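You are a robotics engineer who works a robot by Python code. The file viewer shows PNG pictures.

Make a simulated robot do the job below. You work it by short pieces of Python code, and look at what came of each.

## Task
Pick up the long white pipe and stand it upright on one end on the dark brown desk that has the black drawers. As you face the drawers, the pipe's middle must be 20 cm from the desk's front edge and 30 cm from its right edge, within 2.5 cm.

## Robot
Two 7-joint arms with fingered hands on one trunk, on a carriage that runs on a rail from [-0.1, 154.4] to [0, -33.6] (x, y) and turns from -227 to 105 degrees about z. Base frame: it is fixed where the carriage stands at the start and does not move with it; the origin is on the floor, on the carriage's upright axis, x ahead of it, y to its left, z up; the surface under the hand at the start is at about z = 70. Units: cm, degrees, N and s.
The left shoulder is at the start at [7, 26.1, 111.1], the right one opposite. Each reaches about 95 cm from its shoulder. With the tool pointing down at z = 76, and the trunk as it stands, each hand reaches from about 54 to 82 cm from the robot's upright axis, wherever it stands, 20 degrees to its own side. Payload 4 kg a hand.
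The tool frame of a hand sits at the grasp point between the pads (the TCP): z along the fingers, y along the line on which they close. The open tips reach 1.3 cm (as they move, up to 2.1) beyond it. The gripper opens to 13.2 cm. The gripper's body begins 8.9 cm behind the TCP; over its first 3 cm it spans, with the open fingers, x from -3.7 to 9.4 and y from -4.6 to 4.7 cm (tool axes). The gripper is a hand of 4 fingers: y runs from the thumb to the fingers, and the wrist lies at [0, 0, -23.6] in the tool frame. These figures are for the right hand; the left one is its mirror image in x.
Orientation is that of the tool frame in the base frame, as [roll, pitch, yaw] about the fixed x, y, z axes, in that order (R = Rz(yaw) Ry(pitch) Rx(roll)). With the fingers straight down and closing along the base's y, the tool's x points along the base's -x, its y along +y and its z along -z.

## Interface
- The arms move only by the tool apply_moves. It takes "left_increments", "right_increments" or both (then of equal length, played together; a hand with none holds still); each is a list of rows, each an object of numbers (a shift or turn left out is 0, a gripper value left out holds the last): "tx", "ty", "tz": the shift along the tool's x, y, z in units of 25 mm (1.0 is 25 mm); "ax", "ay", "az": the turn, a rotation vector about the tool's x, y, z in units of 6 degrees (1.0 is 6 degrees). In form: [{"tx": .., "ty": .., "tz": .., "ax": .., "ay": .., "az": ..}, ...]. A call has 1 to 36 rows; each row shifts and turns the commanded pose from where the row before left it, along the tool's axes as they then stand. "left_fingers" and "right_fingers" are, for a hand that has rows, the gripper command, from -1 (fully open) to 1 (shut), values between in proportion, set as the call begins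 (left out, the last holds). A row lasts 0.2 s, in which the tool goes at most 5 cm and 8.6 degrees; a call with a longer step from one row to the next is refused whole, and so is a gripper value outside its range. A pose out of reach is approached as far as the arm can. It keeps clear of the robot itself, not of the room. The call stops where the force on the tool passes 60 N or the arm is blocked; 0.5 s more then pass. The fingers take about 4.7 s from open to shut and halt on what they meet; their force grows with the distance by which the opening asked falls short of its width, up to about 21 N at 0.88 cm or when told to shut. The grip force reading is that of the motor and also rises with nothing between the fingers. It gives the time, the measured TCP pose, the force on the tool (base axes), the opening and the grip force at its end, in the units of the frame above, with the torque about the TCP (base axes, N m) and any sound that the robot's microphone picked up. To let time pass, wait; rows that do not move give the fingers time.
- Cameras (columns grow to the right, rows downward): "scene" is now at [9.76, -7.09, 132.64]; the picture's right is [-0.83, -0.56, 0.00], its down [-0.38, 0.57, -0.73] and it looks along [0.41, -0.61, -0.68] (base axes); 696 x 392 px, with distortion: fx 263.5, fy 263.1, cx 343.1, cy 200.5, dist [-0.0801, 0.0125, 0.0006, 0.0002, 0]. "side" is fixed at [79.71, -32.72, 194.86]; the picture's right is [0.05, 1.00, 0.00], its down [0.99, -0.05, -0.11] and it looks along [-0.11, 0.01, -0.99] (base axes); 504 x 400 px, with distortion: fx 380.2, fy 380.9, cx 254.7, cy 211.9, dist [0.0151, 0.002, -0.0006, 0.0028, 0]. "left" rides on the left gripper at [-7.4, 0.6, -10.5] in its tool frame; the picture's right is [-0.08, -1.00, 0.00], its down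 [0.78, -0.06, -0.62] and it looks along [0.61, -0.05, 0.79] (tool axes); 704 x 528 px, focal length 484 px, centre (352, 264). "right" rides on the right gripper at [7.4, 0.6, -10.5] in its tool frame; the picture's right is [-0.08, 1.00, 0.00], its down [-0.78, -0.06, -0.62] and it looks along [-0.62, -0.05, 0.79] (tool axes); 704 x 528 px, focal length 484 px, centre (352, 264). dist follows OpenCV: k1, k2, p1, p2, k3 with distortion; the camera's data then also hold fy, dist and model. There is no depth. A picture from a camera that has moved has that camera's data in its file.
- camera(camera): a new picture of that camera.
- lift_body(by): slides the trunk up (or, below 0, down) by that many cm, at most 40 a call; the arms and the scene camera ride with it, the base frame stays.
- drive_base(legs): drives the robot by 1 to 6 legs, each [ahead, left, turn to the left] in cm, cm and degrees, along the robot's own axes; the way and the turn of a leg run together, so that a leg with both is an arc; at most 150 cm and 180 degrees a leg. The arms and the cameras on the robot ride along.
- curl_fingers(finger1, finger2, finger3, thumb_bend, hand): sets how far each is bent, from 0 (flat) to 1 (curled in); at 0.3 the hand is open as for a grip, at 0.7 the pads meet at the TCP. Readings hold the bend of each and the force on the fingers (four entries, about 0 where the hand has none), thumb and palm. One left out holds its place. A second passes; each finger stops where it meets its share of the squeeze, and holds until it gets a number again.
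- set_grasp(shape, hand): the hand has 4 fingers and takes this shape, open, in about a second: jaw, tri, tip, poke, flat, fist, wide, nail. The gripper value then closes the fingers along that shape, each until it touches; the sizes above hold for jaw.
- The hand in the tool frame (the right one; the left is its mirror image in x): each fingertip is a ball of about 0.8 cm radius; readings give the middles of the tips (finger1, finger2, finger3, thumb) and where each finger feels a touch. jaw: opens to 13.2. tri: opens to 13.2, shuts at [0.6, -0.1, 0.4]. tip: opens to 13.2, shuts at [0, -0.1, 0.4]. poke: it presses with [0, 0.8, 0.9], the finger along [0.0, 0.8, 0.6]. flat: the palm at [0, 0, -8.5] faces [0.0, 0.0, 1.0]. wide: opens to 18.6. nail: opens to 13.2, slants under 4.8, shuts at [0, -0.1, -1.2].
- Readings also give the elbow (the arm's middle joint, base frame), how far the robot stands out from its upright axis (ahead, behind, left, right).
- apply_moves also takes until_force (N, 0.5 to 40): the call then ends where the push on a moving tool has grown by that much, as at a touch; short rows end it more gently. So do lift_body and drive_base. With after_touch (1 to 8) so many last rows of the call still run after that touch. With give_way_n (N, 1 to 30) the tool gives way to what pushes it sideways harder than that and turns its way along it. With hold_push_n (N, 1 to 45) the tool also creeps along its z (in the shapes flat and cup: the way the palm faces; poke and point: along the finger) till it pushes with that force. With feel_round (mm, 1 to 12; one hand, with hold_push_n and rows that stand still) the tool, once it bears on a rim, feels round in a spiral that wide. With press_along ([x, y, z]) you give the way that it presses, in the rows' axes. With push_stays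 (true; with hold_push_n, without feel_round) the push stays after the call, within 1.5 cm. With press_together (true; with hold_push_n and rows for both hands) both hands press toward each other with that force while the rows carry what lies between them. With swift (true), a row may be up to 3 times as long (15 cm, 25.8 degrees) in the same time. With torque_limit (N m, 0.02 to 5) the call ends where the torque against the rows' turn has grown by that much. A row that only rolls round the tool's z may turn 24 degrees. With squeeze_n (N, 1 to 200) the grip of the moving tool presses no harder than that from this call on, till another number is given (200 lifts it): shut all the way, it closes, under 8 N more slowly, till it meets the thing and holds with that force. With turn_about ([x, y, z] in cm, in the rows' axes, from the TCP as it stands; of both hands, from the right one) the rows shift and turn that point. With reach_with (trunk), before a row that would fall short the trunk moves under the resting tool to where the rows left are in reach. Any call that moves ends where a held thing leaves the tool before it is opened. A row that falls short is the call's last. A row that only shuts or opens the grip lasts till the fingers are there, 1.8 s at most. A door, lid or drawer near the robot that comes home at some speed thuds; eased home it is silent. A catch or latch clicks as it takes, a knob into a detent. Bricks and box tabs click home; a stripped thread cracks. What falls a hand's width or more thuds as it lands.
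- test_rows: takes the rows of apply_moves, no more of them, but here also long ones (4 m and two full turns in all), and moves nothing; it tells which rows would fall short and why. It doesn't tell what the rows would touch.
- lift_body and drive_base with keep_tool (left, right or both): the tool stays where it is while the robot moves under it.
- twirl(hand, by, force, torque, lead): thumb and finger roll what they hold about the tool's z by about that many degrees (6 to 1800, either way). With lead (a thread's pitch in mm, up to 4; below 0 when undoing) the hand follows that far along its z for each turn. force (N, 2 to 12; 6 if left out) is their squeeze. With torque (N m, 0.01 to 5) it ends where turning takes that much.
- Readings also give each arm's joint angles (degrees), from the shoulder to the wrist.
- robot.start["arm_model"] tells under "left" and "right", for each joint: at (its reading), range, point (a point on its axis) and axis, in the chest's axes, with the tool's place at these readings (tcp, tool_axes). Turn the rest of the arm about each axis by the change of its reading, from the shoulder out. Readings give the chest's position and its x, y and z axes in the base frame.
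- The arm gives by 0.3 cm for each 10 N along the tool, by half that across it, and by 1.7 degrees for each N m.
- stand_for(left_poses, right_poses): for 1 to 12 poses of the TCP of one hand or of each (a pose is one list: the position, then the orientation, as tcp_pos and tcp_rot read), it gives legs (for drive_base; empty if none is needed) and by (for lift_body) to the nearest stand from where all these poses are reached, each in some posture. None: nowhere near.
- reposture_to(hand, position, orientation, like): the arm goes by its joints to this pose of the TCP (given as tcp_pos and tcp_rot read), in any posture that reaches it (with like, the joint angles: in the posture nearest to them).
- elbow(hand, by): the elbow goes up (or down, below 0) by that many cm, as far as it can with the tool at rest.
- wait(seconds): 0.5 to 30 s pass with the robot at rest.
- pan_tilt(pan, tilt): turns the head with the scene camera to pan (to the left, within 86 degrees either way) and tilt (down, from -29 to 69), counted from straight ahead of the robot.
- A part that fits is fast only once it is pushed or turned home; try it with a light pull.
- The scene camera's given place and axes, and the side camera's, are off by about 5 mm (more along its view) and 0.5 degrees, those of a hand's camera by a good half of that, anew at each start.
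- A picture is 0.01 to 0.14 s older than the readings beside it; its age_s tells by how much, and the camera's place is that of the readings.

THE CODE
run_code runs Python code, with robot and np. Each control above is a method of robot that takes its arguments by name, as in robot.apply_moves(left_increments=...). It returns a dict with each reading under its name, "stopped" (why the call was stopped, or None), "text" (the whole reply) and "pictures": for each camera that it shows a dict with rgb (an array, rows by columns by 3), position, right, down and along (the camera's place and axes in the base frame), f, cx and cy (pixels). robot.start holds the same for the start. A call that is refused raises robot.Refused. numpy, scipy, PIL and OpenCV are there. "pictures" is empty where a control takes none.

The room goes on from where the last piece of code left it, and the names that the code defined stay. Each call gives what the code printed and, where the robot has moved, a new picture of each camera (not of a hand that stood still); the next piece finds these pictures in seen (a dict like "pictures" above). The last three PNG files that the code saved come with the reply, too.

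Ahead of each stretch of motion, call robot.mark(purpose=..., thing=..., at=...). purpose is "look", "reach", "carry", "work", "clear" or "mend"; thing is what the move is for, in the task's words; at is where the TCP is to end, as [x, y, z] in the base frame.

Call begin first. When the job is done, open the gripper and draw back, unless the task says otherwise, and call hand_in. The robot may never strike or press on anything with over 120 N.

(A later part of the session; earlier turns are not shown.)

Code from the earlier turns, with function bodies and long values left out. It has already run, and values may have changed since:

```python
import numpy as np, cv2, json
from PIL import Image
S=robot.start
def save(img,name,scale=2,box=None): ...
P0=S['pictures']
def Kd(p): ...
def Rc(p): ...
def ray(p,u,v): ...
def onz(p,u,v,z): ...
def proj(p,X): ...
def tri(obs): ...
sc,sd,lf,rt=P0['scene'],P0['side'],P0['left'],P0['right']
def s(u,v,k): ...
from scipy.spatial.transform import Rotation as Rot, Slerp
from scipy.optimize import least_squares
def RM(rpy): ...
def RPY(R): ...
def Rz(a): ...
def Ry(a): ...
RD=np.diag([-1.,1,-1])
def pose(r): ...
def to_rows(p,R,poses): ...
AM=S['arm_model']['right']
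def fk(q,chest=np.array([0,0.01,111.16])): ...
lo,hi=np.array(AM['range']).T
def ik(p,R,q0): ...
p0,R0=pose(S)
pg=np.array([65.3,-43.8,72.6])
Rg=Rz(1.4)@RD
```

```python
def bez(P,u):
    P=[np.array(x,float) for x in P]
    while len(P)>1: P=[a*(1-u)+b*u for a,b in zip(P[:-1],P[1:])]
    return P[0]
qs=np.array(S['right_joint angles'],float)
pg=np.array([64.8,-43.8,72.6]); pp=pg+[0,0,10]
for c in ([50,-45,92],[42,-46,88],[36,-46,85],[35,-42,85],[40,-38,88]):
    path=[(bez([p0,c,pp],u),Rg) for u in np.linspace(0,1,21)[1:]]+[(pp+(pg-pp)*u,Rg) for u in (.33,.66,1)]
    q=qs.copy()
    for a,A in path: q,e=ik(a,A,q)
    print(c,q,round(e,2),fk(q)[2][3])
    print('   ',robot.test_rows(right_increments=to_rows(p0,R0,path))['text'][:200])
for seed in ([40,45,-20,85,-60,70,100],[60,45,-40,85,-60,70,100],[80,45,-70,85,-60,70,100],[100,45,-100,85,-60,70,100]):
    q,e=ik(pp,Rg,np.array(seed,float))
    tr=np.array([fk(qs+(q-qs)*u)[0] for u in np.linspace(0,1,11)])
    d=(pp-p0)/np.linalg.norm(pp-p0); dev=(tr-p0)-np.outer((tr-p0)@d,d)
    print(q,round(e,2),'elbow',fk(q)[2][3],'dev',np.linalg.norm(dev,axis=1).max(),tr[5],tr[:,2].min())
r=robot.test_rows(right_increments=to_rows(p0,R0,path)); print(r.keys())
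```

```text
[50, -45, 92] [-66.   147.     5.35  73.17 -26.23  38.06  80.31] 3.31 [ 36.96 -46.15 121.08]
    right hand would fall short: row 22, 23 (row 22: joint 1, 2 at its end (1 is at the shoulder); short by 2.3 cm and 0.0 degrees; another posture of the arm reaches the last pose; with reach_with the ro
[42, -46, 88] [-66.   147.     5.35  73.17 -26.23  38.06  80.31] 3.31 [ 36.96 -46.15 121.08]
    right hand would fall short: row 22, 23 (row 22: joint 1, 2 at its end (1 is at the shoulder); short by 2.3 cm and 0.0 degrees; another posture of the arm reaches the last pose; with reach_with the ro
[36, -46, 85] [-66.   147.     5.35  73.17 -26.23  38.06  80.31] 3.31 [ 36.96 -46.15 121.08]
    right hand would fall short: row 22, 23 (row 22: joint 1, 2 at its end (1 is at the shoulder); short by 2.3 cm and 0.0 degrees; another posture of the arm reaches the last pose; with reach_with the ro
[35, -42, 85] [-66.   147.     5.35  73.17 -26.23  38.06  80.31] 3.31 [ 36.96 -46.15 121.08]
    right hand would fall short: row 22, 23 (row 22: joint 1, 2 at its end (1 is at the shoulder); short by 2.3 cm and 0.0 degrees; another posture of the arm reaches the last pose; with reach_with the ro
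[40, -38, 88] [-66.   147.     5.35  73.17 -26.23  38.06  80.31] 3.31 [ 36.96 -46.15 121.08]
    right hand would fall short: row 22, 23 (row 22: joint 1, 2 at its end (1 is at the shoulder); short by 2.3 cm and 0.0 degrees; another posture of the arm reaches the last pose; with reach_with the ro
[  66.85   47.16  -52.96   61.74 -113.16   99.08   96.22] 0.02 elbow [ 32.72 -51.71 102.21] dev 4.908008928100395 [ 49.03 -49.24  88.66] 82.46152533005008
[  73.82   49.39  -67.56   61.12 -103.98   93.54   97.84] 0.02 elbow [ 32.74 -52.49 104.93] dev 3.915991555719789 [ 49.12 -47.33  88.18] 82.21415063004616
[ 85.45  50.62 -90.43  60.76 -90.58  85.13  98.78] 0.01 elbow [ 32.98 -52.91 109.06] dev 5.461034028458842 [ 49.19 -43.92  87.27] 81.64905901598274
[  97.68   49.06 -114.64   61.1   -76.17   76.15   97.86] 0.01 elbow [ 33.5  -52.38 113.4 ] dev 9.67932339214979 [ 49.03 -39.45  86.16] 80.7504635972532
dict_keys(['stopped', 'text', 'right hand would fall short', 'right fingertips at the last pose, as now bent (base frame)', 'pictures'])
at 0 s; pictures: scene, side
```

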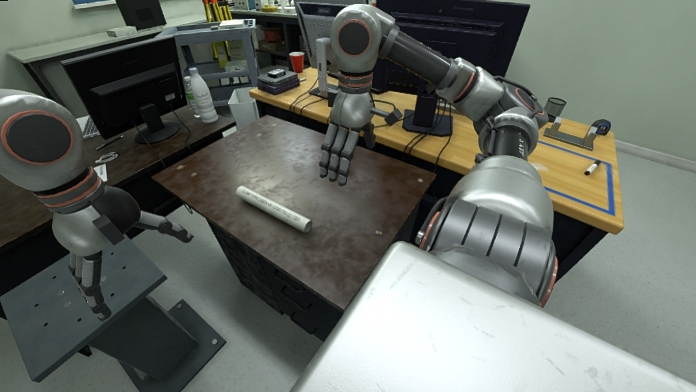

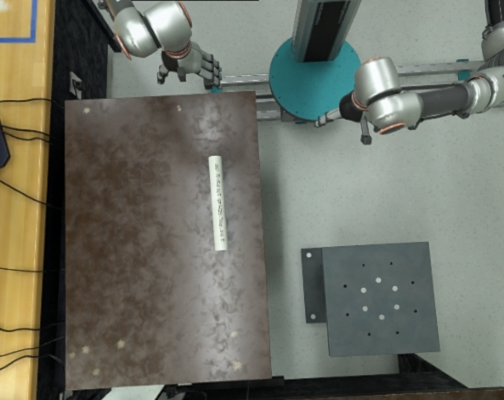

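```python
for seed in ([73.8,49.4,-67.6,61.1,-104,93.5,97.8],[80,50,-79,61,-97,89,98],[85.45,50.62,-90.43,60.76,-90.58,85.13,98.78]):
  qpre,e=ik(pp,Rg,np.array(seed))
  print('path',[ (np.round(fk(qs+(qpre-qs)*u)[0],1).tolist(), round(float(np.degrees(Rot.from_matrix(fk(qs+(qpre-qs)*u)[1]@Rg.T).magnitude())),1)) for u in (.25,.5,.75)])
  for yaw in (0,10,20):
    q=qpre.copy()
    for u in (.33,.66,1): q,e=ik(pp+(pg-pp)*u,Rg,q)
    pe=np.array([55.4,-49.6,90])
    path2=[(pg+(pe-pg)*np.array([u,u,min(1,u*1.5)]),Rz(1.4+(yaw-1.4)*u)@Ry(-90*u)@RD) for u in np.linspace(.05,1,20)]
    Re=path2[-1][1]
    path2+=[(pe+[0,0,-3*u],Re) for u in np.linspace(.2,1,5)]+[(pe+[0,0,-3]-Re[:,2]*12*u,Re) for u in np.linspace(.2,1,5)]
    for i,(a,A) in enumerate(path2):
        q,e=ik(a,A,q)
        if i in (9,14,19,24,29): print('  ',yaw,i,q.round(0),round(e,2),'elbow',fk(q)[2][3].round(0),'ax6',fk(q)[3][5])
```

```text
path [([41.5, -48.8, 94.8], 13.4), ([49.1, -47.3, 88.2], 18.0), ([57.0, -44.3, 83.3], 13.6)]
   0 9 [  56.   82.  -62.  106. -119.   45.  123.] 0.0 elbow [ 15. -63. 108.] ax6 [-0.4   0.83 -0.39]
   0 14 [  54.   93.  -66.  121. -159.   30.  163.] 0.02 elbow [  9. -63. 112.] ax6 [-0.37  0.29 -0.88]
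   0 19 [ 144.  124. -147.  121. -164.   12.  136.] 2.11 elbow [ -2. -58.  94.] ax6 [-0.03  0.69 -0.72]
   0 24 [ 141.  125. -147.  119. -164.    9.  136.] 3.66 elbow [ -3. -58.  94.] ax6 [-0.05  0.7  -0.72]
   0 29 [ 127.  139. -139.  127. -163.   -1.  128.] 0.0 elbow [-13. -52.  93.] ax6 [ 0.    0.78 -0.62]
   10 9 [  55.   83.  -62.  104. -112.   41.  113.] 0.0 elbow [ 14. -63. 108.] ax6 [-0.36  0.89 -0.27]
   10 14 [  56.   94.  -70.  115. -147.   16.  148.] 0.04 elbow [  8. -63. 112.] ax6 [-0.39  0.48 -0.78]
   10 19 [ 139.  116. -147.  114. -164.   -2.  142.] 1.07 elbow [ -1. -60.  98.] ax6 [-0.12  0.6  -0.79]
   10 24 [ 136.  116. -147.  113. -164.   -4.  141.] 2.74 elbow [ -1. -60.  99.] ax6 [-0.15  0.61 -0.78]
   10 29 [ 118.  129. -135.  118. -164.  -15.  137.] 0.0 elbow [-11. -57.  99.] ax6 [-0.12  0.67 -0.73]
   20 9 [  53.   83.  -62.  101. -104.   38.  101.] 0.0 elbow [ 14. -63. 108.] ax6 [-0.32  0.94 -0.14]
   20 14 [   6.   99.  -31.  107. -109.   -4.  110.] 0.28 elbow [  9. -63. 115.] ax6 [-0.37  0.87 -0.32]
   20 19 [   5.   95.  -43.   98. -112.  -40.  106.] 0.0 elbow [  9. -63. 112.] ax6 [-0.33  0.9  -0.28]
   20 24 [   5.   91.  -44.   96. -115.  -40.  106.] 0.0 elbow [  9. -63. 110.] ax6 [-0.33  0.9  -0.28]
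   20 29 [  -1.  104.  -61.   99. -107.  -66.  103.] 0.0 elbow [  9. -63. 117.] ax6 [-0.33  0.92 -0.23]
path [([41.5, -47.9, 94.5], 14.3), ([49.2, -45.7, 87.7], 19.5), ([57.0, -42.7, 82.9], 14.8)]
   0 9 [  67.   82.  -75.  106. -119.   44.  124.] 0.0 elbow [ 15. -63. 109.] ax6 [-0.41  0.82 -0.4 ]
   0 14 [  66.   93.  -78.  121. -159.   30.  162.] 0.02 elbow [  9. -63. 111.] ax6 [-0.37  0.31 -0.88]
   0 19 [ 144.  124. -147.  121. -164.   12.  136.] 2.11 elbow [ -2. -58.  94.] ax6 [-0.03  0.69 -0.72]
   0 24 [ 141.  125. -147.  119. -164.    9.  136.] 3.66 elbow [ -3. -58.  94.] ax6 [-0.05  0.7  -0.72]
   0 29 [ 127.  139. -139.  127. -163.   -1.  128.] 0.0 elbow [-13. -52.  93.] ax6 [ 0.    0.78 -0.62]
   10 9 [  66.   83.  -75.  104. -111.   40.  114.] 0.0 elbow [ 14. -63. 109.] ax6 [-0.37  0.88 -0.28]
   10 14 [  68.   94.  -81.  115. -145.   16.  145.] 0.04 elbow [  8. -63. 111.] ax6 [-0.39  0.53 -0.76]
   10 19 [ 139.  116. -147.  114. -164.   -2.  142.] 1.07 elbow [ -1. -60.  98.] ax6 [-0.12  0.6  -0.79]
   10 24 [ 136.  116. -147.  113. -164.   -4.  141.] 2.74 elbow [ -1. -60.  99.] ax6 [-0.15  0.61 -0.78]
   10 29 [ 118.  129. -135.  118. -164.  -15.  137.] 0.0 elbow [-11. -57.  99.] ax6 [-0.12  0.67 -0.73]
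   20 9 [  65.   84.  -75.  101. -103.   36.  102.] 0.0 elbow [ 14. -63. 109.] ax6 [-0.32  0.94 -0.14]
   20 14 [ 71.  94. -95. 107. -82.   0.  76.] 0.79 elbow [  7. -63. 111.] ax6 [-0.15  0.97  0.21]
   20 19 [  39.   93.  -74.   99. -115.  -37.  108.] 0.0 elbow [  8. -63. 111.] ax6 [-0.32  0.89 -0.31]
   20 24 [  37.   90.  -76.   96. -115.  -40.  106.] 0.0 elbow [  9. -63. 109.] ax6 [-0.33  0.9  -0.28]
   20 29 [  31.  102.  -85.  100. -115.  -57.  106.] 0.0 elbow [  5. -63. 115.] ax6 [-0.33  0.9  -0.28]
path [([41.5, -47.0, 94.1], 15.3), ([49.2, -43.9, 87.3], 21.2), ([56.9, -41.0, 82.5], 16.2)]
   0 9 [  78.   82.  -86.  106. -118.   42.  126.] 0.0 elbow [ 15. -63. 110.] ax6 [-0.42  0.81 -0.41]
   0 14 [  77.   93.  -89.  121. -158.   30.  161.] 0.02 elbow [  8. -63. 111.] ax6 [-0.36  0.33 -0.87]
   0 19 [ 144.  124. -147.  121. -164.   12.  136.] 2.11 elbow [ -2. -58.  94.] ax6 [-0.03  0.69 -0.72]
   0 24 [ 141.  125. -147.  119. -164.    9.  136.] 3.66 elbow [ -3. -58.  94.] ax6 [-0.05  0.7  -0.72]
   0 29 [ 127.  139. -139.  127. -163.   -1.  128.] 0.0 elbow [-13. -52.  93.] ax6 [ 0.    0.78 -0.62]
   10 9 [  77.   83.  -87.  104. -111.   38.  115.] 0.0 elbow [ 14. -63. 110.] ax6 [-0.38  0.88 -0.29]
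   10 14 [  79.   94.  -92.  115. -143.   16.  142.] 0.04 elbow [  7. -63. 111.] ax6 [-0.38  0.56 -0.73]
   10 19 [ 139.  116. -147.  114. -164.   -2.  142.] 1.07 elbow [ -1. -60.  98.] ax6 [-0.12  0.6  -0.79]
   10 24 [ 136.  116. -147.  113. -164.   -4.  141.] 2.74 elbow [ -1. -60.  99.] ax6 [-0.15  0.61 -0.78]
   10 29 [ 118.  129. -135.  118. -164.  -15.  137.] 0.0 elbow [-11. -57.  99.] ax6 [-0.12  0.67 -0.73]
   20 9 [  76.   84.  -87.  101. -103.   35.  102.] 0.0 elbow [ 14. -63. 110.] ax6 [-0.33  0.93 -0.15]
   20 14 [ 101.   95. -124.  107.  -71.    1.   63.] 0.56 elbow [  7. -63. 109.] ax6 [-0.05  0.91  0.42]
   20 19 [  53.   93.  -87.   99. -117.  -36.  109.] 0.0 elbow [  8. -63. 111.] ax6 [-0.32  0.89 -0.32]
   20 24 [  51.   90.  -89.   96. -115.  -40.  107.] 0.0 elbow [  9. -63. 109.] ax6 [-0.33  0.9  -0.28]
   20 29 [  46.  103.  -96.  100. -118.  -54.  108.] 0.0 elbow [  3. -63. 114.] ax6 [-0.32  0.89 -0.31]
at 0 s; pictures: none, as the robot has not moved
```

```python
robot.mark(purpose="reach",thing="long white pipe",at=[64.8,-43.8,72.6])
r=robot.reposture_to(hand="right",position=[64.8,-43.8,83.0],orientation=[float(x) for x in RPY(Rg)],like=[73.8,49.4,-67.6,61.1,-104,93.5,97.8])
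print(r['text'])
```

```text
time_s: 3.0
left_tcp_pos: [48.02, -6.76, 98.43]
left_tcp_rot: [-179.9, 0.0, 180.0]
left_contact_force: [-0.4, 0.3, 0.4]
left_ft_torque: [0.03, 0.02, 0.0]
left_grip_width: 13.2
left_grasp_force: 0.0
left_shape: jaw
left_bend: [0.3, 0.3, 0.3, 0.3]
left_finger forces: [0.0, 0.1, 0.0, 0.0, 0.1, 0.0]
left_fingertips: [[-2.27, 7.36, 0.54], [0.08, 7.43, 0.44], [2.31, 7.39, 0.54], [0.01, -7.73, 0.37]]
left_joint angles: [93.0, 3.2, -76.0, 80.3, -89.4, 104.5, -12.5]
left_elbow: [44.12, 25.38, 113.87]
right_tcp_pos: [64.87, -43.78, 83.04]
right_tcp_rot: [-179.9, -0.1, -178.6]
right_contact_force: [-0.2, 0.0, -0.1]
right_ft_torque: [0.0, 0.01, 0.0]
right_grip_width: 13.21
right_grasp_force: 0.0
right_shape: jaw
right_bend: [0.3, 0.3, 0.3, 0.3]
right_finger forces: [0.0, 0.0, 0.0, 0.1, 0.0, 0.1]
right_fingertips: [[2.3, 7.42, 0.58], [0.01, 7.36, 0.57], [-2.32, 7.36, 0.49], [0.01, -7.54, 0.4]]
right_joint angles: [73.9, 49.2, -66.9, 61.0, -104.4, 94.3, 97.7]
right_elbow: [32.92, -52.41, 104.9]
trunk travel left (down, up): [-58.8, 35.2]
robot x, y, heading: [0.07, 0.31, -0.3]
stands out: [69.6, 21.8, 175.4, 60.0]
chest position: [0.04, -0.05, 111.16]
chest axes: [[1.0, 0.0, 0.0001], [0.0, 1.0, 0.0], [-0.0001, 0.0, 1.0]]
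head pan, tilt: [-56.1, 43.0]
at 3 s; pictures: scene, right, side
```

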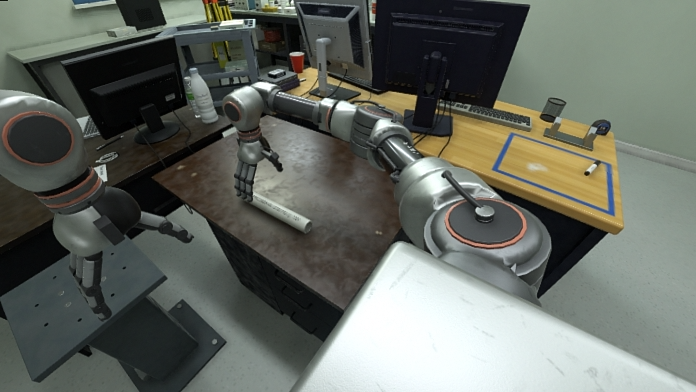

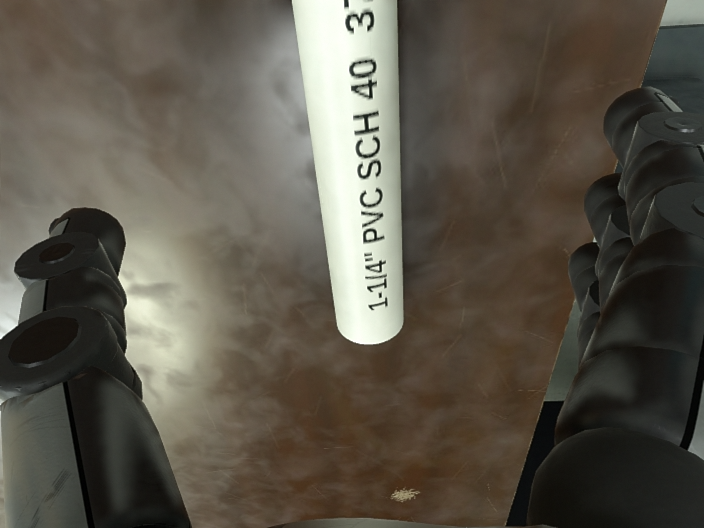

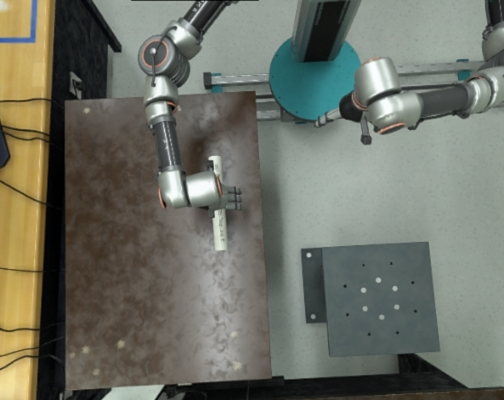

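```python
from scipy.ndimage import map_coordinates, gaussian_filter1d
R1=r; P1=dict(seen); rt1=P1['right']
def edge_pts(p,a,b,n=25,w=5,sign=0):
    g=p['rgb'].astype(float).mean(2); a=np.array(a,float);b=np.array(b,float)
    d=(b-a)/np.linalg.norm(b-a); nn=np.array([-d[1],d[0]]); out=[]
    ts=np.arange(-w,w+.01,.1)
    for u in np.linspace(0,1,n):
        c=a+(b-a)*u
        pr=np.mean([map_coordinates(g,[(c[1]+k*d[1]+ts*nn[1]),(c[0]+k*d[0]+ts*nn[0])],order=1,mode='nearest') for k in (-2,-1,0,1,2)],0)
        gr=gaussian_filter1d(pr,6,order=1); gr=np.abs(gr) if sign==0 else gr*sign
        out.append(c+ts[np.argmax(gr)]*nn)
    out=np.array(out)
    for _ in range(3):
        m=out.mean(0);v=np.linalg.svd(out-m)[2][1];e=(out-m)@v
        out=out[np.abs(e)<max(.4,2*e.std())]
    m=out.mean(0);V=np.linalg.svd(out-m)[2];t=(out-m)@V[0]
    return np.array([m+V[0]*t.min(),m+V[0]*t.max()]),((out-m)@V[1]).std()
E=[] # (cam name, pic, edge, pts)
def addE(cn,p,e,a,b,**k):
    pts,sdv=edge_pts(p,a,b,**k);E.append((cn,p,e,pts));print(cn,e,pts.ravel(),round(sdv,2))
addE('side',sd,'front',(255.5,125),(271,370),w=3)
addE('side',sd,'right',(112,97.6),(205,93),w=3)
addE('side',sd,'back',(64.3,105),(65.3,385),w=3)
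addE('side',sd,'left',(70,389.5),(268,378),w=3)
addE('right',rt,'front',(576.5,3),(502,405),w=4)
addE('right',rt,'left',(200,523),(470,513.5),w=3)
addE('right',rt1,'front',(665,3),(512,500),w=4,n=60)
addE('left',lf,'front',(663,5),(553,265),w=3)
addE('left',lf,'right',(555,270),(572,271),w=3,n=8)
addE('left',lf,'right',(682,277.5),(700,279),w=3,n=8)
addE('scene',sc,'front',(156,180),(340,307),w=3)
addE('scene',sc,'right',(432,180),(397,236),w=2.5)
addE('scene',sc,'back',(270,116),(322,133),w=2.5)
addE('right',rt,'pipe',(372.5,195),(389,385))
addE('right',rt,'pipe',(417.5,195),(422,385))
addE('right',rt1,'pipe',(293,5),(335,315))
addE('right',rt1,'pipe',(398,5),(403,315))
addE('side',sd,'pipe',(208.5,160),(215,246),w=3)
addE('side',sd,'pipe',(221,160),(227,246),w=3)
addE('scene',sc,'pipe',(245,187),(308,218.5),w=2.5)
addE('scene',sc,'pipe',(239,197),(301,231),w=2.5)
print({k:v for k,v in rt1.items() if k!='rgb'})
save(rt1['rgb'],'a.png',4,(280,200,460,520))
save(rt['rgb'],'b.png',4,(340,150,470,520))
save(lf['rgb'],'c.png',5,(520,150,704,310))
```

```text
side front [256.49 124.93 271.02 370.  ] 0.48
side right [115.88  97.48 205.    93.05] 0.09
side back [ 64.29 105.    65.24 385.  ] 0.15
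side left [ 70.01 389.64 268.01 378.12] 0.17
right front [575.87   2.88 501.5  404.91] 0.16
right left [200.01 523.27 470.01 513.76] 0.18
right front [665.72   3.22 512.49 500.15] 1.01
left front [662.49   4.79 552.48 264.78] 0.19
left right [554.98 270.28 571.98 271.44] 0.12
left right [682.   277.51 700.   278.97] 0.15
scene front [155.4  180.87 323.99 297.4 ] 0.3
scene right [430.54 182.33 395.32 234.94] 0.15
scene back [270.22 115.33 322.04 132.88] 0.07
right pipe [371.96 195.05 389.08 384.99] 0.08
right pipe [422.05 385.   417.3  195.  ] 0.12
right pipe [292.17   5.11 335.25 314.97] 0.1
right pipe [402.99 315.   396.64   5.02] 0.1
side pipe [208.31 160.02 214.4  246.04] 0.09
side pipe [220.37 160.04 226.5  246.03] 0.28
scene pipe [245.02 186.97 307.93 218.65] 0.1
scene pipe [244.3  199.58 301.21 230.63] 0.09
{'position': array([ 57.57, -43.38,  93.65]), 'right': array([ 0.05,  1.  , -0.  ]), 'down': array([ 0.79, -0.04,  0.62]), 'along': array([ 0.62, -0.03, -0.79]), 'f': 483.5, 'cx': 352.0, 'cy': 264.0, 'age_s': 0.13}
at 3 s; pictures: a.png, b.png, c.png
```

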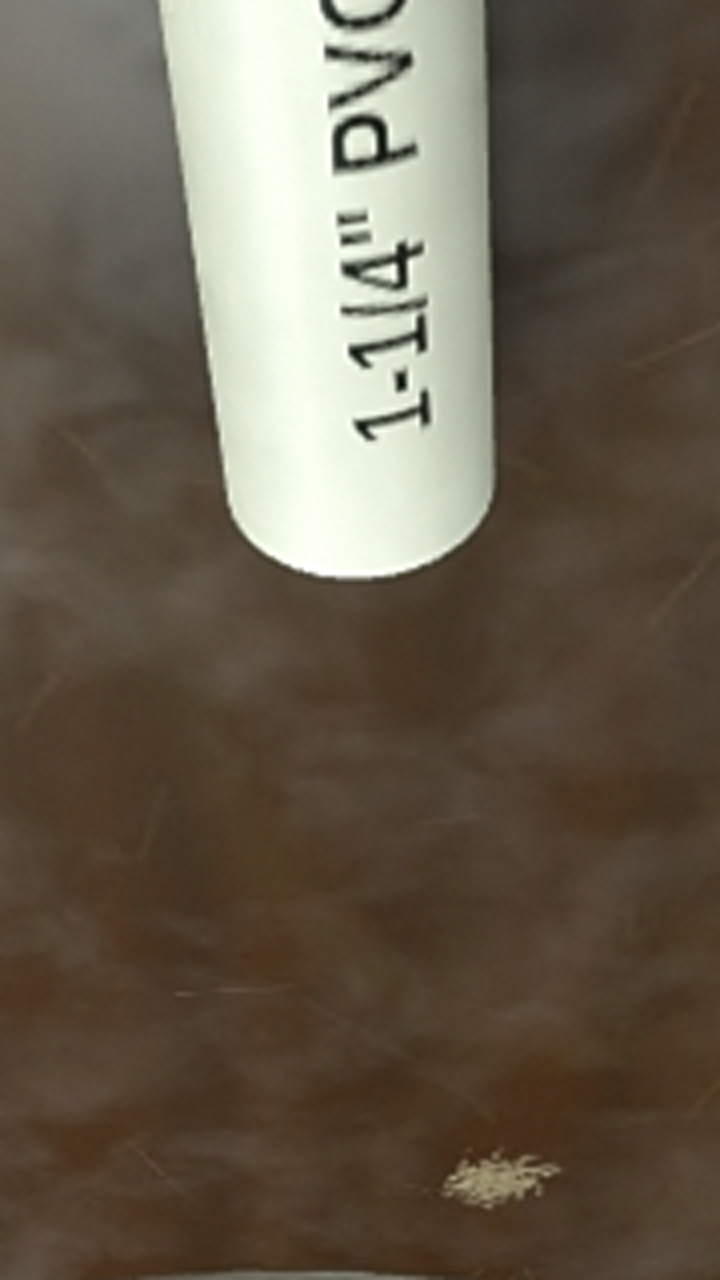

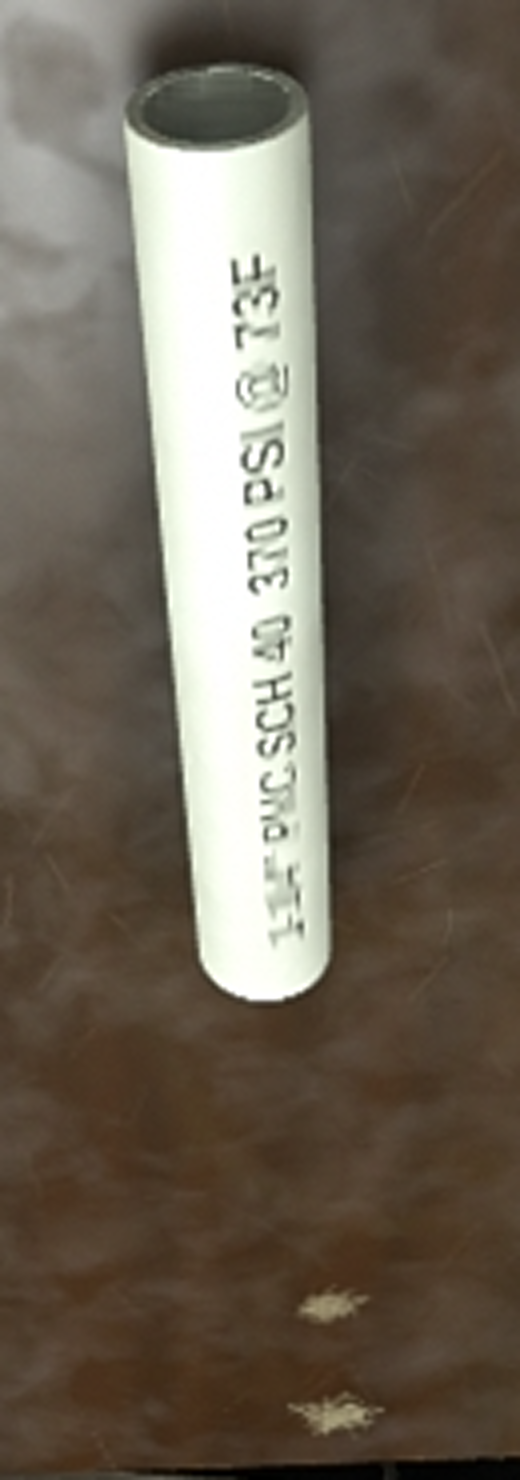

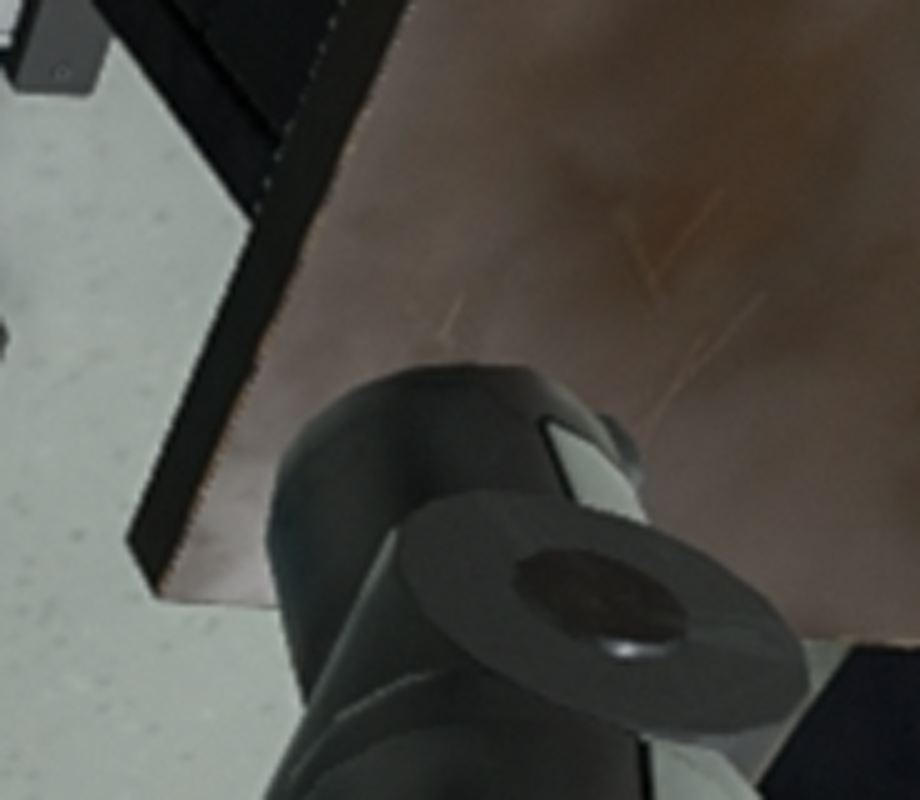

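```python
E[6]=('right',rt1,'front',np.array([edge_pts(rt1,(665,3),(659,24),w=4,n=10)[0].mean(0),edge_pts(rt1,(556,360),(544,398),w=4,n=10)[0].mean(0)]))
E[0]=('side',sd,'front',np.array([edge_pts(sd,(256.3,126),(258,155),w=3,n=10)[0].mean(0),edge_pts(sd,(267.5,310),(271,370),w=3,n=10)[0].mean(0)]))
E[10]=('scene',sc,'front',np.array([edge_pts(sc,(188,205),(203,215.5),w=2.5,n=10)[0].mean(0),edge_pts(sc,(300,281),(335,305),w=2.5,n=10)[0].mean(0)]))
def cb(u,v,k,o): return ((u+.5)/k-.5+o[0],(v+.5)/k-.5+o[1])
SP=[[('side',sd,s(260,331,3)),('scene',sc,cb(1450,452,5,(130,90)))],
    [('side',sd,s(537,323,3)),('scene',sc,cb(1244,712,5,(130,90)))],
    [('side',sd,s(702,1002,3)),('scene',sc,cb(319,422,5,(130,90))),('right',rt,cb(331,1305,4,(340,150))),('right',rt1,cb(497,1180,4,(280,200)))],
    [('side',sd,s(711,1097,3)),('scene',sc,cb(252,386,5,(130,90))),('right',rt,cb(336,1414,4,(340,150)))],
    [('side',sd,s(362,1032,3)),('scene',sc,cb(646,224,5,(130,90))),('right',rt,s(421,977,2))]]
# points on the end circles: (cam,pic,end,uv)
EC=[('right',rt,0,cb(220,65,4,(340,150))),('right',rt,0,cb(213,151,4,(340,150))),('right',rt,1,cb(263,1001,4,(340,150))),('right',rt1,1,cb(355,579,4,(280,200))),
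    ('side',sd,0,s(645,467,3)),('side',sd,1,s(664,750,3))]
cams=['side','scene','left','right'];sig={'side':(.5,.5),'scene':(.5,.5),'left':(.3,.3),'right':(.3,.3)}
def adj(p,c):
    q=dict(p);R=Rc(p);q['position']=np.array(p['position'])+R.T@c[:3]
    R2=Rot.from_rotvec(np.radians(c[3:])).as_matrix()@R
    q['right'],q['down'],q['along']=R2;return q
def res(x,show=False):
    C={n:x[6*i:6*i+6] for i,n in enumerate(cams)}
    z,cx,cy,th,L,W,px,py,pth,pl,pr=x[24:35]
    ex=np.array([np.cos(th),np.sin(th),0]);ey=np.array([-np.sin(th),np.cos(th),0]);c=np.array([cx,cy,z])
    pd=np.array([np.cos(pth),np.sin(pth),0]);pc=np.array([px,py,z+pr])
    lines={'front':(c,ex),'right':(c,ey),'back':(c-W*ey,ex),'left':(c+L*ex,ey),'pipe':(pc,pd)}
    out=[]
    for cn,p,e,pts in E:
        q=adj(p,C[cn]);a,d=lines[e]
        for uv in pts:
            o,rr=ray(q,*uv);n=np.cross(rr,d);n/=np.linalg.norm(n);dist=(a-o)@n;rng=(a[2]-o[2])/rr[2]
            if e=='pipe': dist=abs(dist)-pr
            out.append(dist/np.hypot(rng/p['f']*.5,.02 if e=='pipe' else .08))
    for i,obs in enumerate(SP):
        X=np.r_[x[35+2*i:37+2*i],z]
        for cn,p,uv in obs: out+=list((proj(adj(p,C[cn]),X)[0]-uv)/.8)
    for cn,p,k,uv in EC:
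        q=adj(p,C[cn]);cc=pc+pd*pl*(k-.5);an=np.linspace(0,2*np.pi,1441)
        circ=cc+pr*(np.outer(np.cos(an),np.cross(pd,[0,0,1]))+np.outer(np.sin(an),[0,0,1]))
        v=proj(q,circ)[:,1]
        ext=v.max() if (k==1 or (p is rt and uv[1]>180)) else v.min()
        out.append((ext-uv[1])/.8)
    for n in cams: out+=list(C[n][:3]/sig[n][0]/[1,1,1.6])+list(C[n][3:]/sig[n][1])
    return np.array(out)
x0=np.r_[np.zeros(24),70,25.3,-29.6,0,94,65,63,-43.8,.02,30.5,2.1,29,-87,30,-56,105,-41,114,-41,106,-77]
sol=least_squares(res,x0,loss='soft_l1',diff_step=None,x_scale=1)
cov=np.linalg.inv(sol.jac.T@sol.jac);sdv=np.sqrt(np.diag(cov))
np.set_printoptions(precision=3,suppress=True)
print(dict(zip('z cx cy th L W px py pth pl pr'.split(),zip(sol.x[24:35].round(3).tolist(),sdv[24:35].round(3).tolist()))))
print(sol.x[:24].reshape(4,6));print(sol.fun.round(1))
```

```text
{'z': (69.702, 0.425), 'cx': (25.482, 0.337), 'cy': (-29.629, 0.28), 'th': (0.003, 0.003), 'L': (94.488, 0.586), 'W': (65.023, 0.446), 'px': (63.714, 0.33), 'py': (-43.725, 0.262), 'pth': (0.028, 0.002), 'pl': (30.553, 0.154), 'pr': (2.109, 0.023)}
[[ 0.107  0.193 -0.01   0.261 -0.061  0.062]
 [-0.109  0.05   0.     0.588  0.523  0.077]
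 [ 0.134 -0.038 -0.132 -0.016 -0.159  0.008]
 [ 0.047 -0.151 -0.337  0.011 -0.129 -0.036]]
[ 0.5  0.9 -0.1 -0.4  0.3 -0.   0.1 -0.1 -0.5 -0.5  0.5 -0.5 -0.2 -0.1
 -0.1  0.2  0.1  0.2 -0.3  0.1  2.7 -0.  -0.   0.3 -0.3 -0.3  0.1  0.1
  0.3 -0.  -0.1  0.3  0.1  0.2 -0.2 -0.4 -1.3 -1.7 -0.4 -0.1 -0.8 -0.2
  0.2  0.2  0.3 -0.2 -0.   0.4  0.3  0.2  0.3  0.2 -0.3  0.1 -0.4  0.3
  0.  -0.4 -0.1 -0.5 -0.4  0.1 -0.1  0.4 -0.1  0.1 -0.1 -0.  -0.  -0.2
 -0.5  0.6 -0.2 -0.1 -0.2  0.7  0.2  0.4 -0.   0.5 -0.1  0.1 -0.2  0.1
  0.   1.2  1.   0.2  0.4 -0.1 -0.3 -0.1 -0.5  0.   0.2 -0.5 -0.7  0.
 -0.4 -0.1]
at 3 s; pictures: none, as the robot has not moved
```

```python
def ease(n): 
    u=np.linspace(0,1,n+1)[1:]; return u*u*(3-2*u)
def brief(r):
    print('stopped:',r['stopped'])
    print('\n'.join(l for l in r['text'].split('\n') if not l.startswith(('left_','trunk','stands','chest axes','head'))))
p,R=pose(R1)
pg=np.array([65.2,-43.65,72.4]);Rg=Rz(1.6)@RD
robot.mark(purpose="reach",thing="long white pipe",at=pg.tolist())
r=robot.apply_moves(right_increments=to_rows(p,R,[(p+(pg-p)*u,Rg) for u in ease(9)]),right_fingers=-0.1)
brief(r);R2=r
if r['stopped'] is None and np.linalg.norm(r['right_contact_force'])<3:
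    r=robot.apply_moves(right_increments=[{}]*3,right_fingers=1)
    brief(r);R3=r
```

```text
stopped: None
time_s: 5.1
right_tcp_pos: [65.16, -43.75, 72.38]
right_tcp_rot: [180.0, -0.1, -178.6]
right_contact_force: [-0.8, 0.2, 0.0]
right_ft_torque: [0.01, 0.0, 0.0]
right_grip_width: 7.28
right_grasp_force: 0.1
right_shape: jaw
right_bend: [0.48, 0.48, 0.48, 0.48]
right_finger forces: [0.0, 0.0, 0.0, 0.0, 0.1, 0.0]
right_fingertips: [[2.33, 4.43, 0.52], [0.03, 4.42, 0.55], [-2.34, 4.28, 0.52], [0.01, -4.72, 0.39]]
right_joint angles: [65.6, 45.7, -68.0, 54.4, -106.0, 83.6, 94.9]
right_elbow: [33.11, -50.91, 100.49]
right joints allow a turn about the tool's z of: [80.0, -260.0]
robot x, y, heading: [0.07, 0.31, -0.3]
chest position: [0.06, -0.06, 111.16]
stopped: None
time_s: 7.8
right_tcp_pos: [65.19, -43.85, 72.3]
right_tcp_rot: [180.0, -0.1, -178.6]
right_contact_force: [0.0, -0.7, -0.1]
right_mean force: [0.04, 0.13, 0.01]
right_ft_torque: [0.0, 0.0, 0.04]
right_grip_width: 3.78
right_grasp_force: 20.8
right_shape: jaw
right_bend: [0.6, 0.6, 0.6, 0.58]
right_finger forces: [6.3, 6.3, 6.3, 0.0, 19.1, 0.0]
right_fingertips: [[2.28, 2.49, 0.51], [-0.05, 2.48, 0.47], [-2.31, 2.49, 0.52], [0.02, -2.86, 0.22]]
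right_touch: [[2.27, 2.02, 0.44], [0.03, 1.98, 0.39], [-2.29, 1.97, 0.36], [0.02, -2.19, 0.2]]
right_joint angles: [65.5, 45.8, -68.0, 54.5, -106.0, 83.5, 94.9]
right_elbow: [33.11, -50.71, 100.82]
right joints allow a turn about the tool's z of: [80.0, -260.0]
robot x, y, heading: [0.07, 0.31, -0.3]
chest position: [0.07, -0.07, 111.16]
at 8 s; pictures: scene, right, side
```

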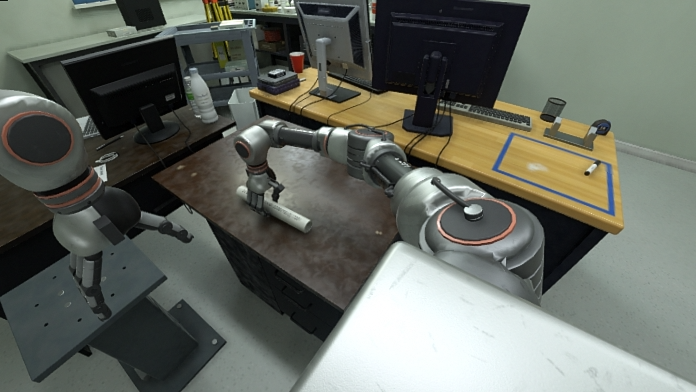

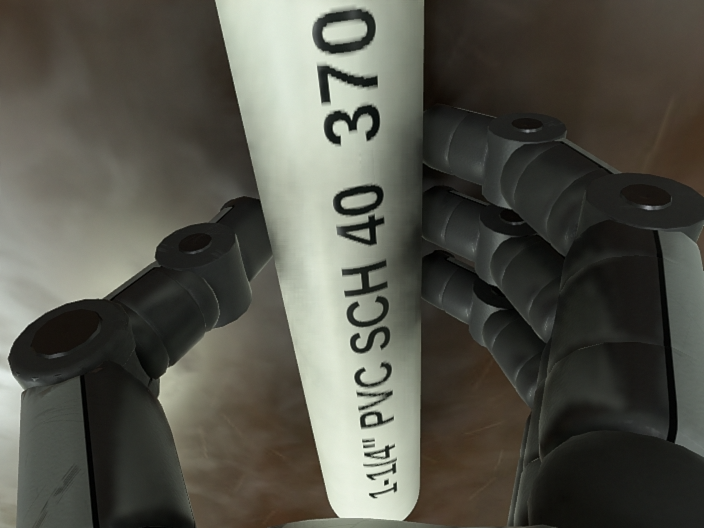

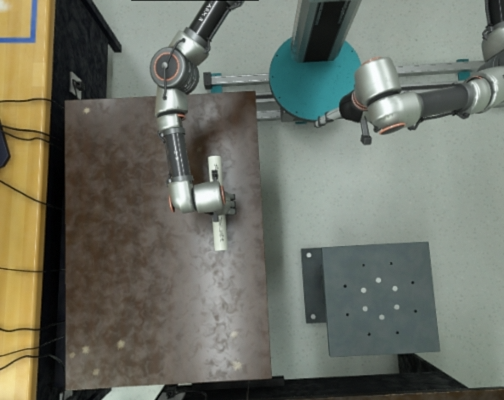

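```python
P2=dict(seen);CC={n:sol.x[6*i:6*i+6] for i,n in enumerate(cams)}
def pipe_in_tool(pic,rd,corr=True,guess=(((217,8),(322,480)),((423,8),(420,480))),w=8):
    p,R=pose(rd);q=adj(pic,CC['right']) if corr else pic
    ns=[]
    for (a,b),sg in zip(guess,(-1,1)):
        pts,sdv=edge_pts(pic,a,b,n=50,w=w,sign=sg);print(pts.ravel(),round(sdv,2))
        o,r1=ray(q,*pts[0]);o,r2=ray(q,*pts[1]);n=R.T@np.cross(r1,r2);n/=np.linalg.norm(n)
        if n[1]*sg>0:n=-n
        ns.append(n)
    o=R.T@(o-p);d=np.cross(*ns);d/=np.linalg.norm(d);d*=np.sign(d[0])
    c=np.linalg.solve(np.array([ns[0],ns[1],[1,0,0]]),[ns[0]@o+2.108,ns[1]@o+2.108,0])
    return c,d
for corr in (False,True):
    c,d=pipe_in_tool(P2['right'],R3,corr);p,R=pose(R3);print(c,d,'base',p+R@c,R@d)
tgt=np.array([55.55,-49.55])
def carry(p,R,yaw,n=24,zend=89.6):
    Re=Rz(yaw)@Ry(-90)@RD
    pe=np.r_[tgt,zend]-Re@np.array([0,-.1,.1])
    out=[]
    for u in ease(n):
        v=np.clip((u-.06)/.94,0,1); v=v**1.25
        out.append((bez([p,p+[0,0,12],pe+[3,1.5,1.5],pe],u),Rz(1.4+(yaw-1.4)*v)@Ry(-90*v)@RD))
    return out
for yaw in (18,20,22,24,27):
    path=carry(p,R,yaw);q=np.array(R3['right_joint angles']);mx=0
    Re=path[-1][1];pe=path[-1][0]
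    ext=[(pe+[0,0,-3],Re)]+[(pe+[0,0,-3]-Re[:,2]*k,Re) for k in (4,8,12)]
    for a,A in path+ext:
        q2,e=ik(a,A,q);mx=max(mx,np.abs(q2-q).max());q=q2
    rows=to_rows(p,R,path+ext)
    print(yaw,q.round(0),round(mx),robot.test_rows(right_increments=rows)['text'][:150])
print([round(float(min((a+A@np.array([16.8,0,2.2]))[2],(a+A@np.array([-13.8,0,2.2]))[2])),1) for a,A in path])
print(max(np.linalg.norm([x['ax'],x['ay'],x['az']])*6 for x in rows))
```

```text
[216.419   8.129 323.468 479.673] 0.07
[419.286 479.995 423.519   8.003] 0.15
[ 0.    -0.012  0.553] [ 1.    -0.006  0.003] base [ 65.189 -43.862  71.747] [-1.    -0.03  -0.001]
[216.419   8.129 323.468 479.673] 0.07
[419.286 479.995 423.519   8.003] 0.15
[0.    0.092 0.378] [ 1.    -0.006  0.003] base [ 65.187 -43.758  71.922] [-1.    -0.031 -0.001]
18 [  29.  102.  -85.  102. -110.  -58.  102.] 13 every row is in reach
right fingertips at the last pose, as now bent (base frame): [[43.7, -50.6, 84.3], [43.7, -50.6, 86.6], [43.6, -50.6, 88.9], [45
20 [  22.  102.  -79.   99. -112.  -60.  105.] 40 every row is in reach
right fingertips at the last pose, as now bent (base frame): [[43.7, -51.0, 84.3], [43.7, -51.0, 86.6], [43.7, -51.0, 88.9], [45
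22 [  90.  110. -138.  118.   57.   41.  -86.] 101 every row is in reach
right fingertips at the last pose, as now bent (base frame): [[43.8, -51.4, 84.3], [43.7, -51.4, 86.6], [43.7, -51.4, 88.9], [45
24 [  91.  109. -139.  115.   52.   42.  -81.] 73 every row is in reach
right fingertips at the last pose, as now bent (base frame): [[43.8, -51.8, 84.3], [43.8, -51.8, 86.6], [43.8, -51.8, 88.9], [45
27 [  92.  108. -139.  111.   47.   45.  -75.] 71 every row is in reach
right fingertips at the last pose, as now bent (base frame): [[44.0, -52.4, 84.3], [44.0, -52.4, 86.6], [44.0, -52.4, 88.9], [46
[70.3, 70.8, 71.6, 72.5, 73.2, 73.8, 74.3, 74.6, 74.8, 74.9, 74.8, 74.6, 74.4, 74.1, 73.8, 73.5, 73.2, 73.1, 72.9, 72.9, 72.8, 72.8, 72.8, 72.8]
6.638383782356813
at 8 s; pictures: scene, side
```

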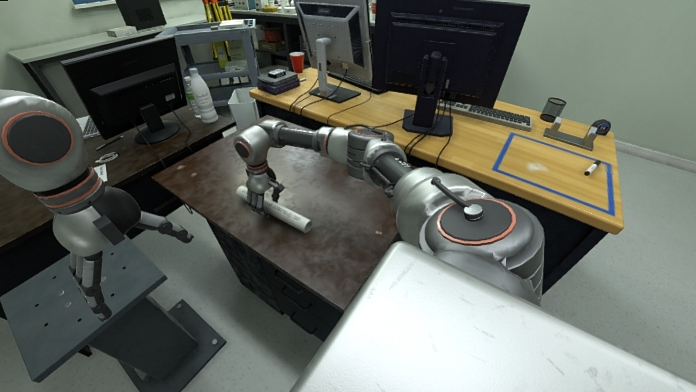

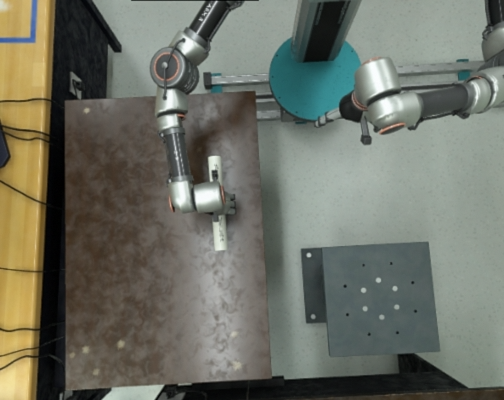

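```python
def carry(p,R,yaw,n=24,zend=89.8,c=np.array([0,0.0,.35]),d=np.array([1,-.006,.003])):
    Re=Rz(yaw)@Ry(-90)@RD
    w=np.cross(Re@d/np.linalg.norm(d),[0,0,-1.])
    pe=np.r_[tgt,zend]-Re@c
    out=[]
    for u in ease(n):
        v=np.clip((u-.06)/.94,0,1); v=v**1.25
        out.append((bez([p,p+[0,0,13],pe+[3,1.5,2],pe],u),Rot.from_rotvec(w*v).as_matrix()@Rz(1.4+(yaw-1.4)*v)@Ry(-90*v)@RD))
    return out
for yaw in (12,14,15,16,17,18,19,20):
    path=carry(p,R,yaw,n=72);q=np.array(R3['right_joint angles']);mx=0;tot=0;Q=[]
    for a,A in path:
        q2,e=ik(a,A,q);mx=max(mx,np.abs(q2-q).max());tot+=np.abs(q2-q).sum();q=q2;Q.append(q)
    Q=np.array(Q)
    print(yaw,q.round(0),round(mx,1),round(tot),Q[:,4].min().round(),Q[:,4].max().round())
```

```text
12 [ 137.  114. -147.  113. -164.   -5.  143.] 20.2 574 -164.0 -105.0
14 [ 137.  113. -147.  112. -164.   -7.  144.] 16.7 572 -164.0 -105.0
15 [ 136.  112. -147.  111. -164.   -9.  144.] 11.5 563 -164.0 -105.0
16 [  66.   94. -102.  101. -108.  -36.  100.] 8.8 395 -119.0 -104.0
17 [  36.   94.  -74.  100. -108.  -38.  101.] 4.3 341 -108.0 -100.0
18 [  25.   94.  -63.  100. -109.  -38.  103.] 14.5 440 -110.0 -88.0
19 [  77.   94. -111.  100. -117.  -35.  108.] 68.8 854 -130.0 -59.0
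20 [  79.   94. -112.   99. -119.  -34.  111.] 84.1 899 -133.0 -50.0
at 8 s; pictures: none, as the robot has not moved
```

```python
for yaw in (8,11,13,14,15,16,17,18,19):
    path=carry(p,R,yaw,n=28);Re=path[-1][1];pe=path[-1][0]
    ext=[(pe+[0,0,-3],Re)]+[(pe+[0,0,-3]-Re[:,2]*k,Re) for k in (4,8,12)]
    t=robot.test_rows(right_increments=to_rows(p,R,path+ext))
    print(yaw,t['text'].split('\n')[0][:200])
```

```text
8 every row is in reach
11 every row is in reach
13 every row is in reach
14 every row is in reach
15 every row is in reach
16 every row is in reach
17 every row is in reach
18 every row is in reach
19 every row is in reach
at 8 s; pictures: scene, side
```

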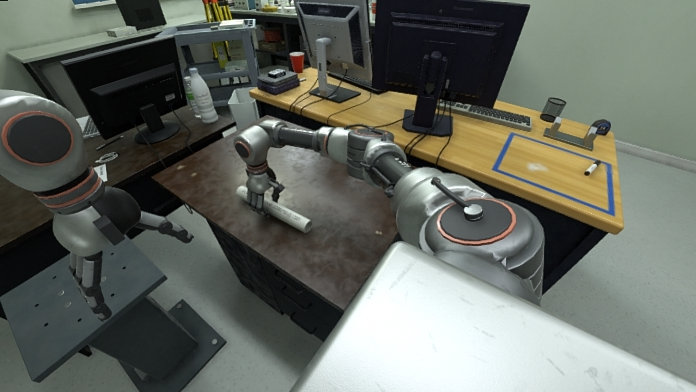

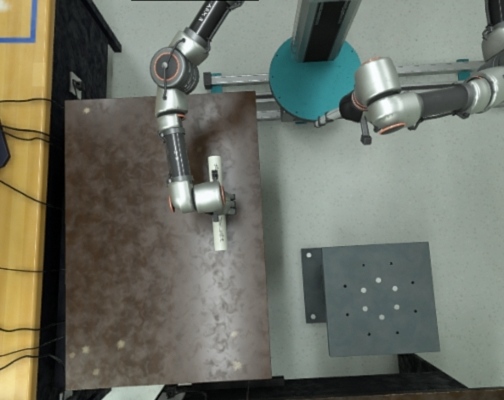

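```python
path=carry(p,R,17,n=26)
robot.mark(purpose="carry",thing="long white pipe",at=[float(path[-1][0][0]),float(path[-1][0][1]),86.6])
r=robot.apply_moves(right_increments=to_rows(p,R,path))
brief(r);R4=r;cmd=path[-1]
print(cmd[0],'\n',cmd[1],'\n',pose(r)[1])
```

```text
stopped: None
time_s: 13.4
right_tcp_pos: [55.1, -49.44, 89.87]
right_tcp_rot: [83.4, 89.5, 100.5]
right_contact_force: [0.2, 0.3, -1.2]
right_ft_torque: [-0.01, 0.01, 0.0]
right_grip_width: 3.77
right_grasp_force: 21.0
right_shape: jaw
right_bend: [0.6, 0.6, 0.6, 0.58]
right_finger forces: [6.2, 6.3, 6.2, 0.1, 19.0, 0.1]
right_fingertips: [[2.28, 2.49, 0.51], [-0.05, 2.48, 0.47], [-2.31, 2.49, 0.52], [0.02, -2.86, 0.22]]
right_touch: [[2.33, 2.01, 0.34], [-0.08, 2.02, 0.45], [-2.29, 1.97, 0.38], [-0.01, -2.2, 0.27]]
right_joint angles: [36.0, 93.7, -73.3, 100.6, -108.0, -38.0, 101.4]
right_elbow: [8.16, -63.43, 111.31]
right joints allow a turn about the tool's z of: [70.0, -270.0]
robot x, y, heading: [0.07, 0.31, -0.3]
chest position: [0.06, -0.07, 111.16]
[ 55.215 -49.652  89.8  ] 
 [[-0.005 -0.292  0.956]
 [ 0.005  0.956  0.292]
 [-1.     0.006 -0.003]] 
 [[-0.002 -0.294  0.956]
 [ 0.009  0.956  0.294]
 [-1.     0.009  0.001]]
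at 13 s; pictures: scene, right, side
```

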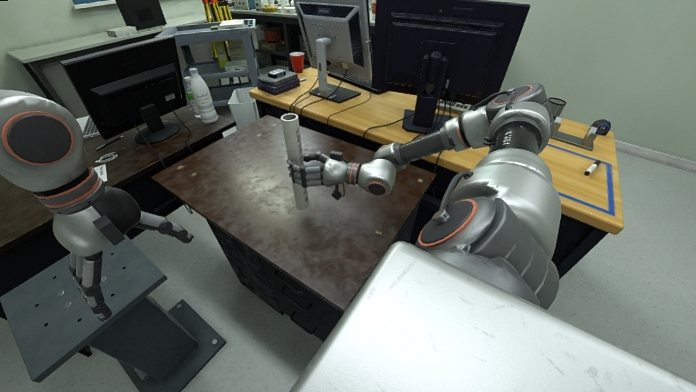

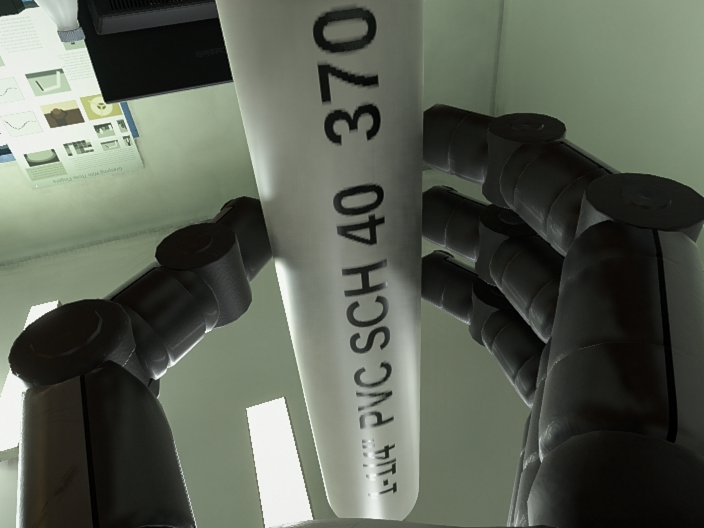

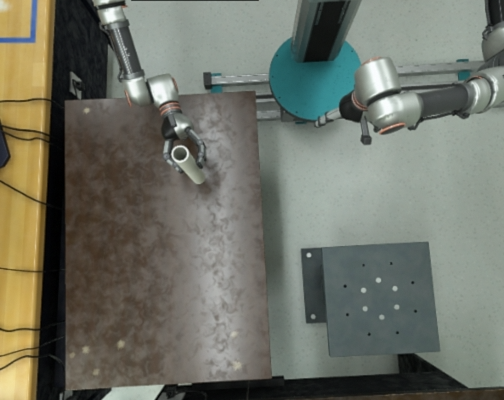

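```python
P3=dict(seen)
def overlay(pic,cn,c0,c1,name,box,k=8):
    q=adj(pic,CC[cn]);im=cv2.resize(pic['rgb'][box[1]:box[3],box[0]:box[2]],None,fx=k,fy=k,interpolation=cv2.INTER_CUBIC).copy()
    an=np.linspace(0,2*np.pi,25)
    for c in (c0,c1):
        uv=proj(q,c+2.108*np.c_[np.cos(an),np.sin(an),0*an])
        for u,v in uv: cv2.circle(im,(int((u-box[0]+.5)*k),int((v-box[1]+.5)*k)),2,(255,0,0),-1)
    Image.fromarray(im).save(name)
p,R=pose(R4);c=p+R@np.array([0,0,.35]);d=R@np.array([1,-.006,.003])
print(c+16.75*d,c-13.8*d,d)
overlay(P3['side'],'side',c+16.75*d,c-13.8*d,'a.png',(150,120,230,200),10)
overlay(P3['scene'],'scene',c+16.75*d,c-13.8*d,'b.png',(260,100,400,225),7)
```

```text
[ 55.485 -49.275  73.12 ] [ 55.393 -49.389 103.671] [ 0.003  0.004 -1.   ]
at 13 s; pictures: a.png, b.png
```

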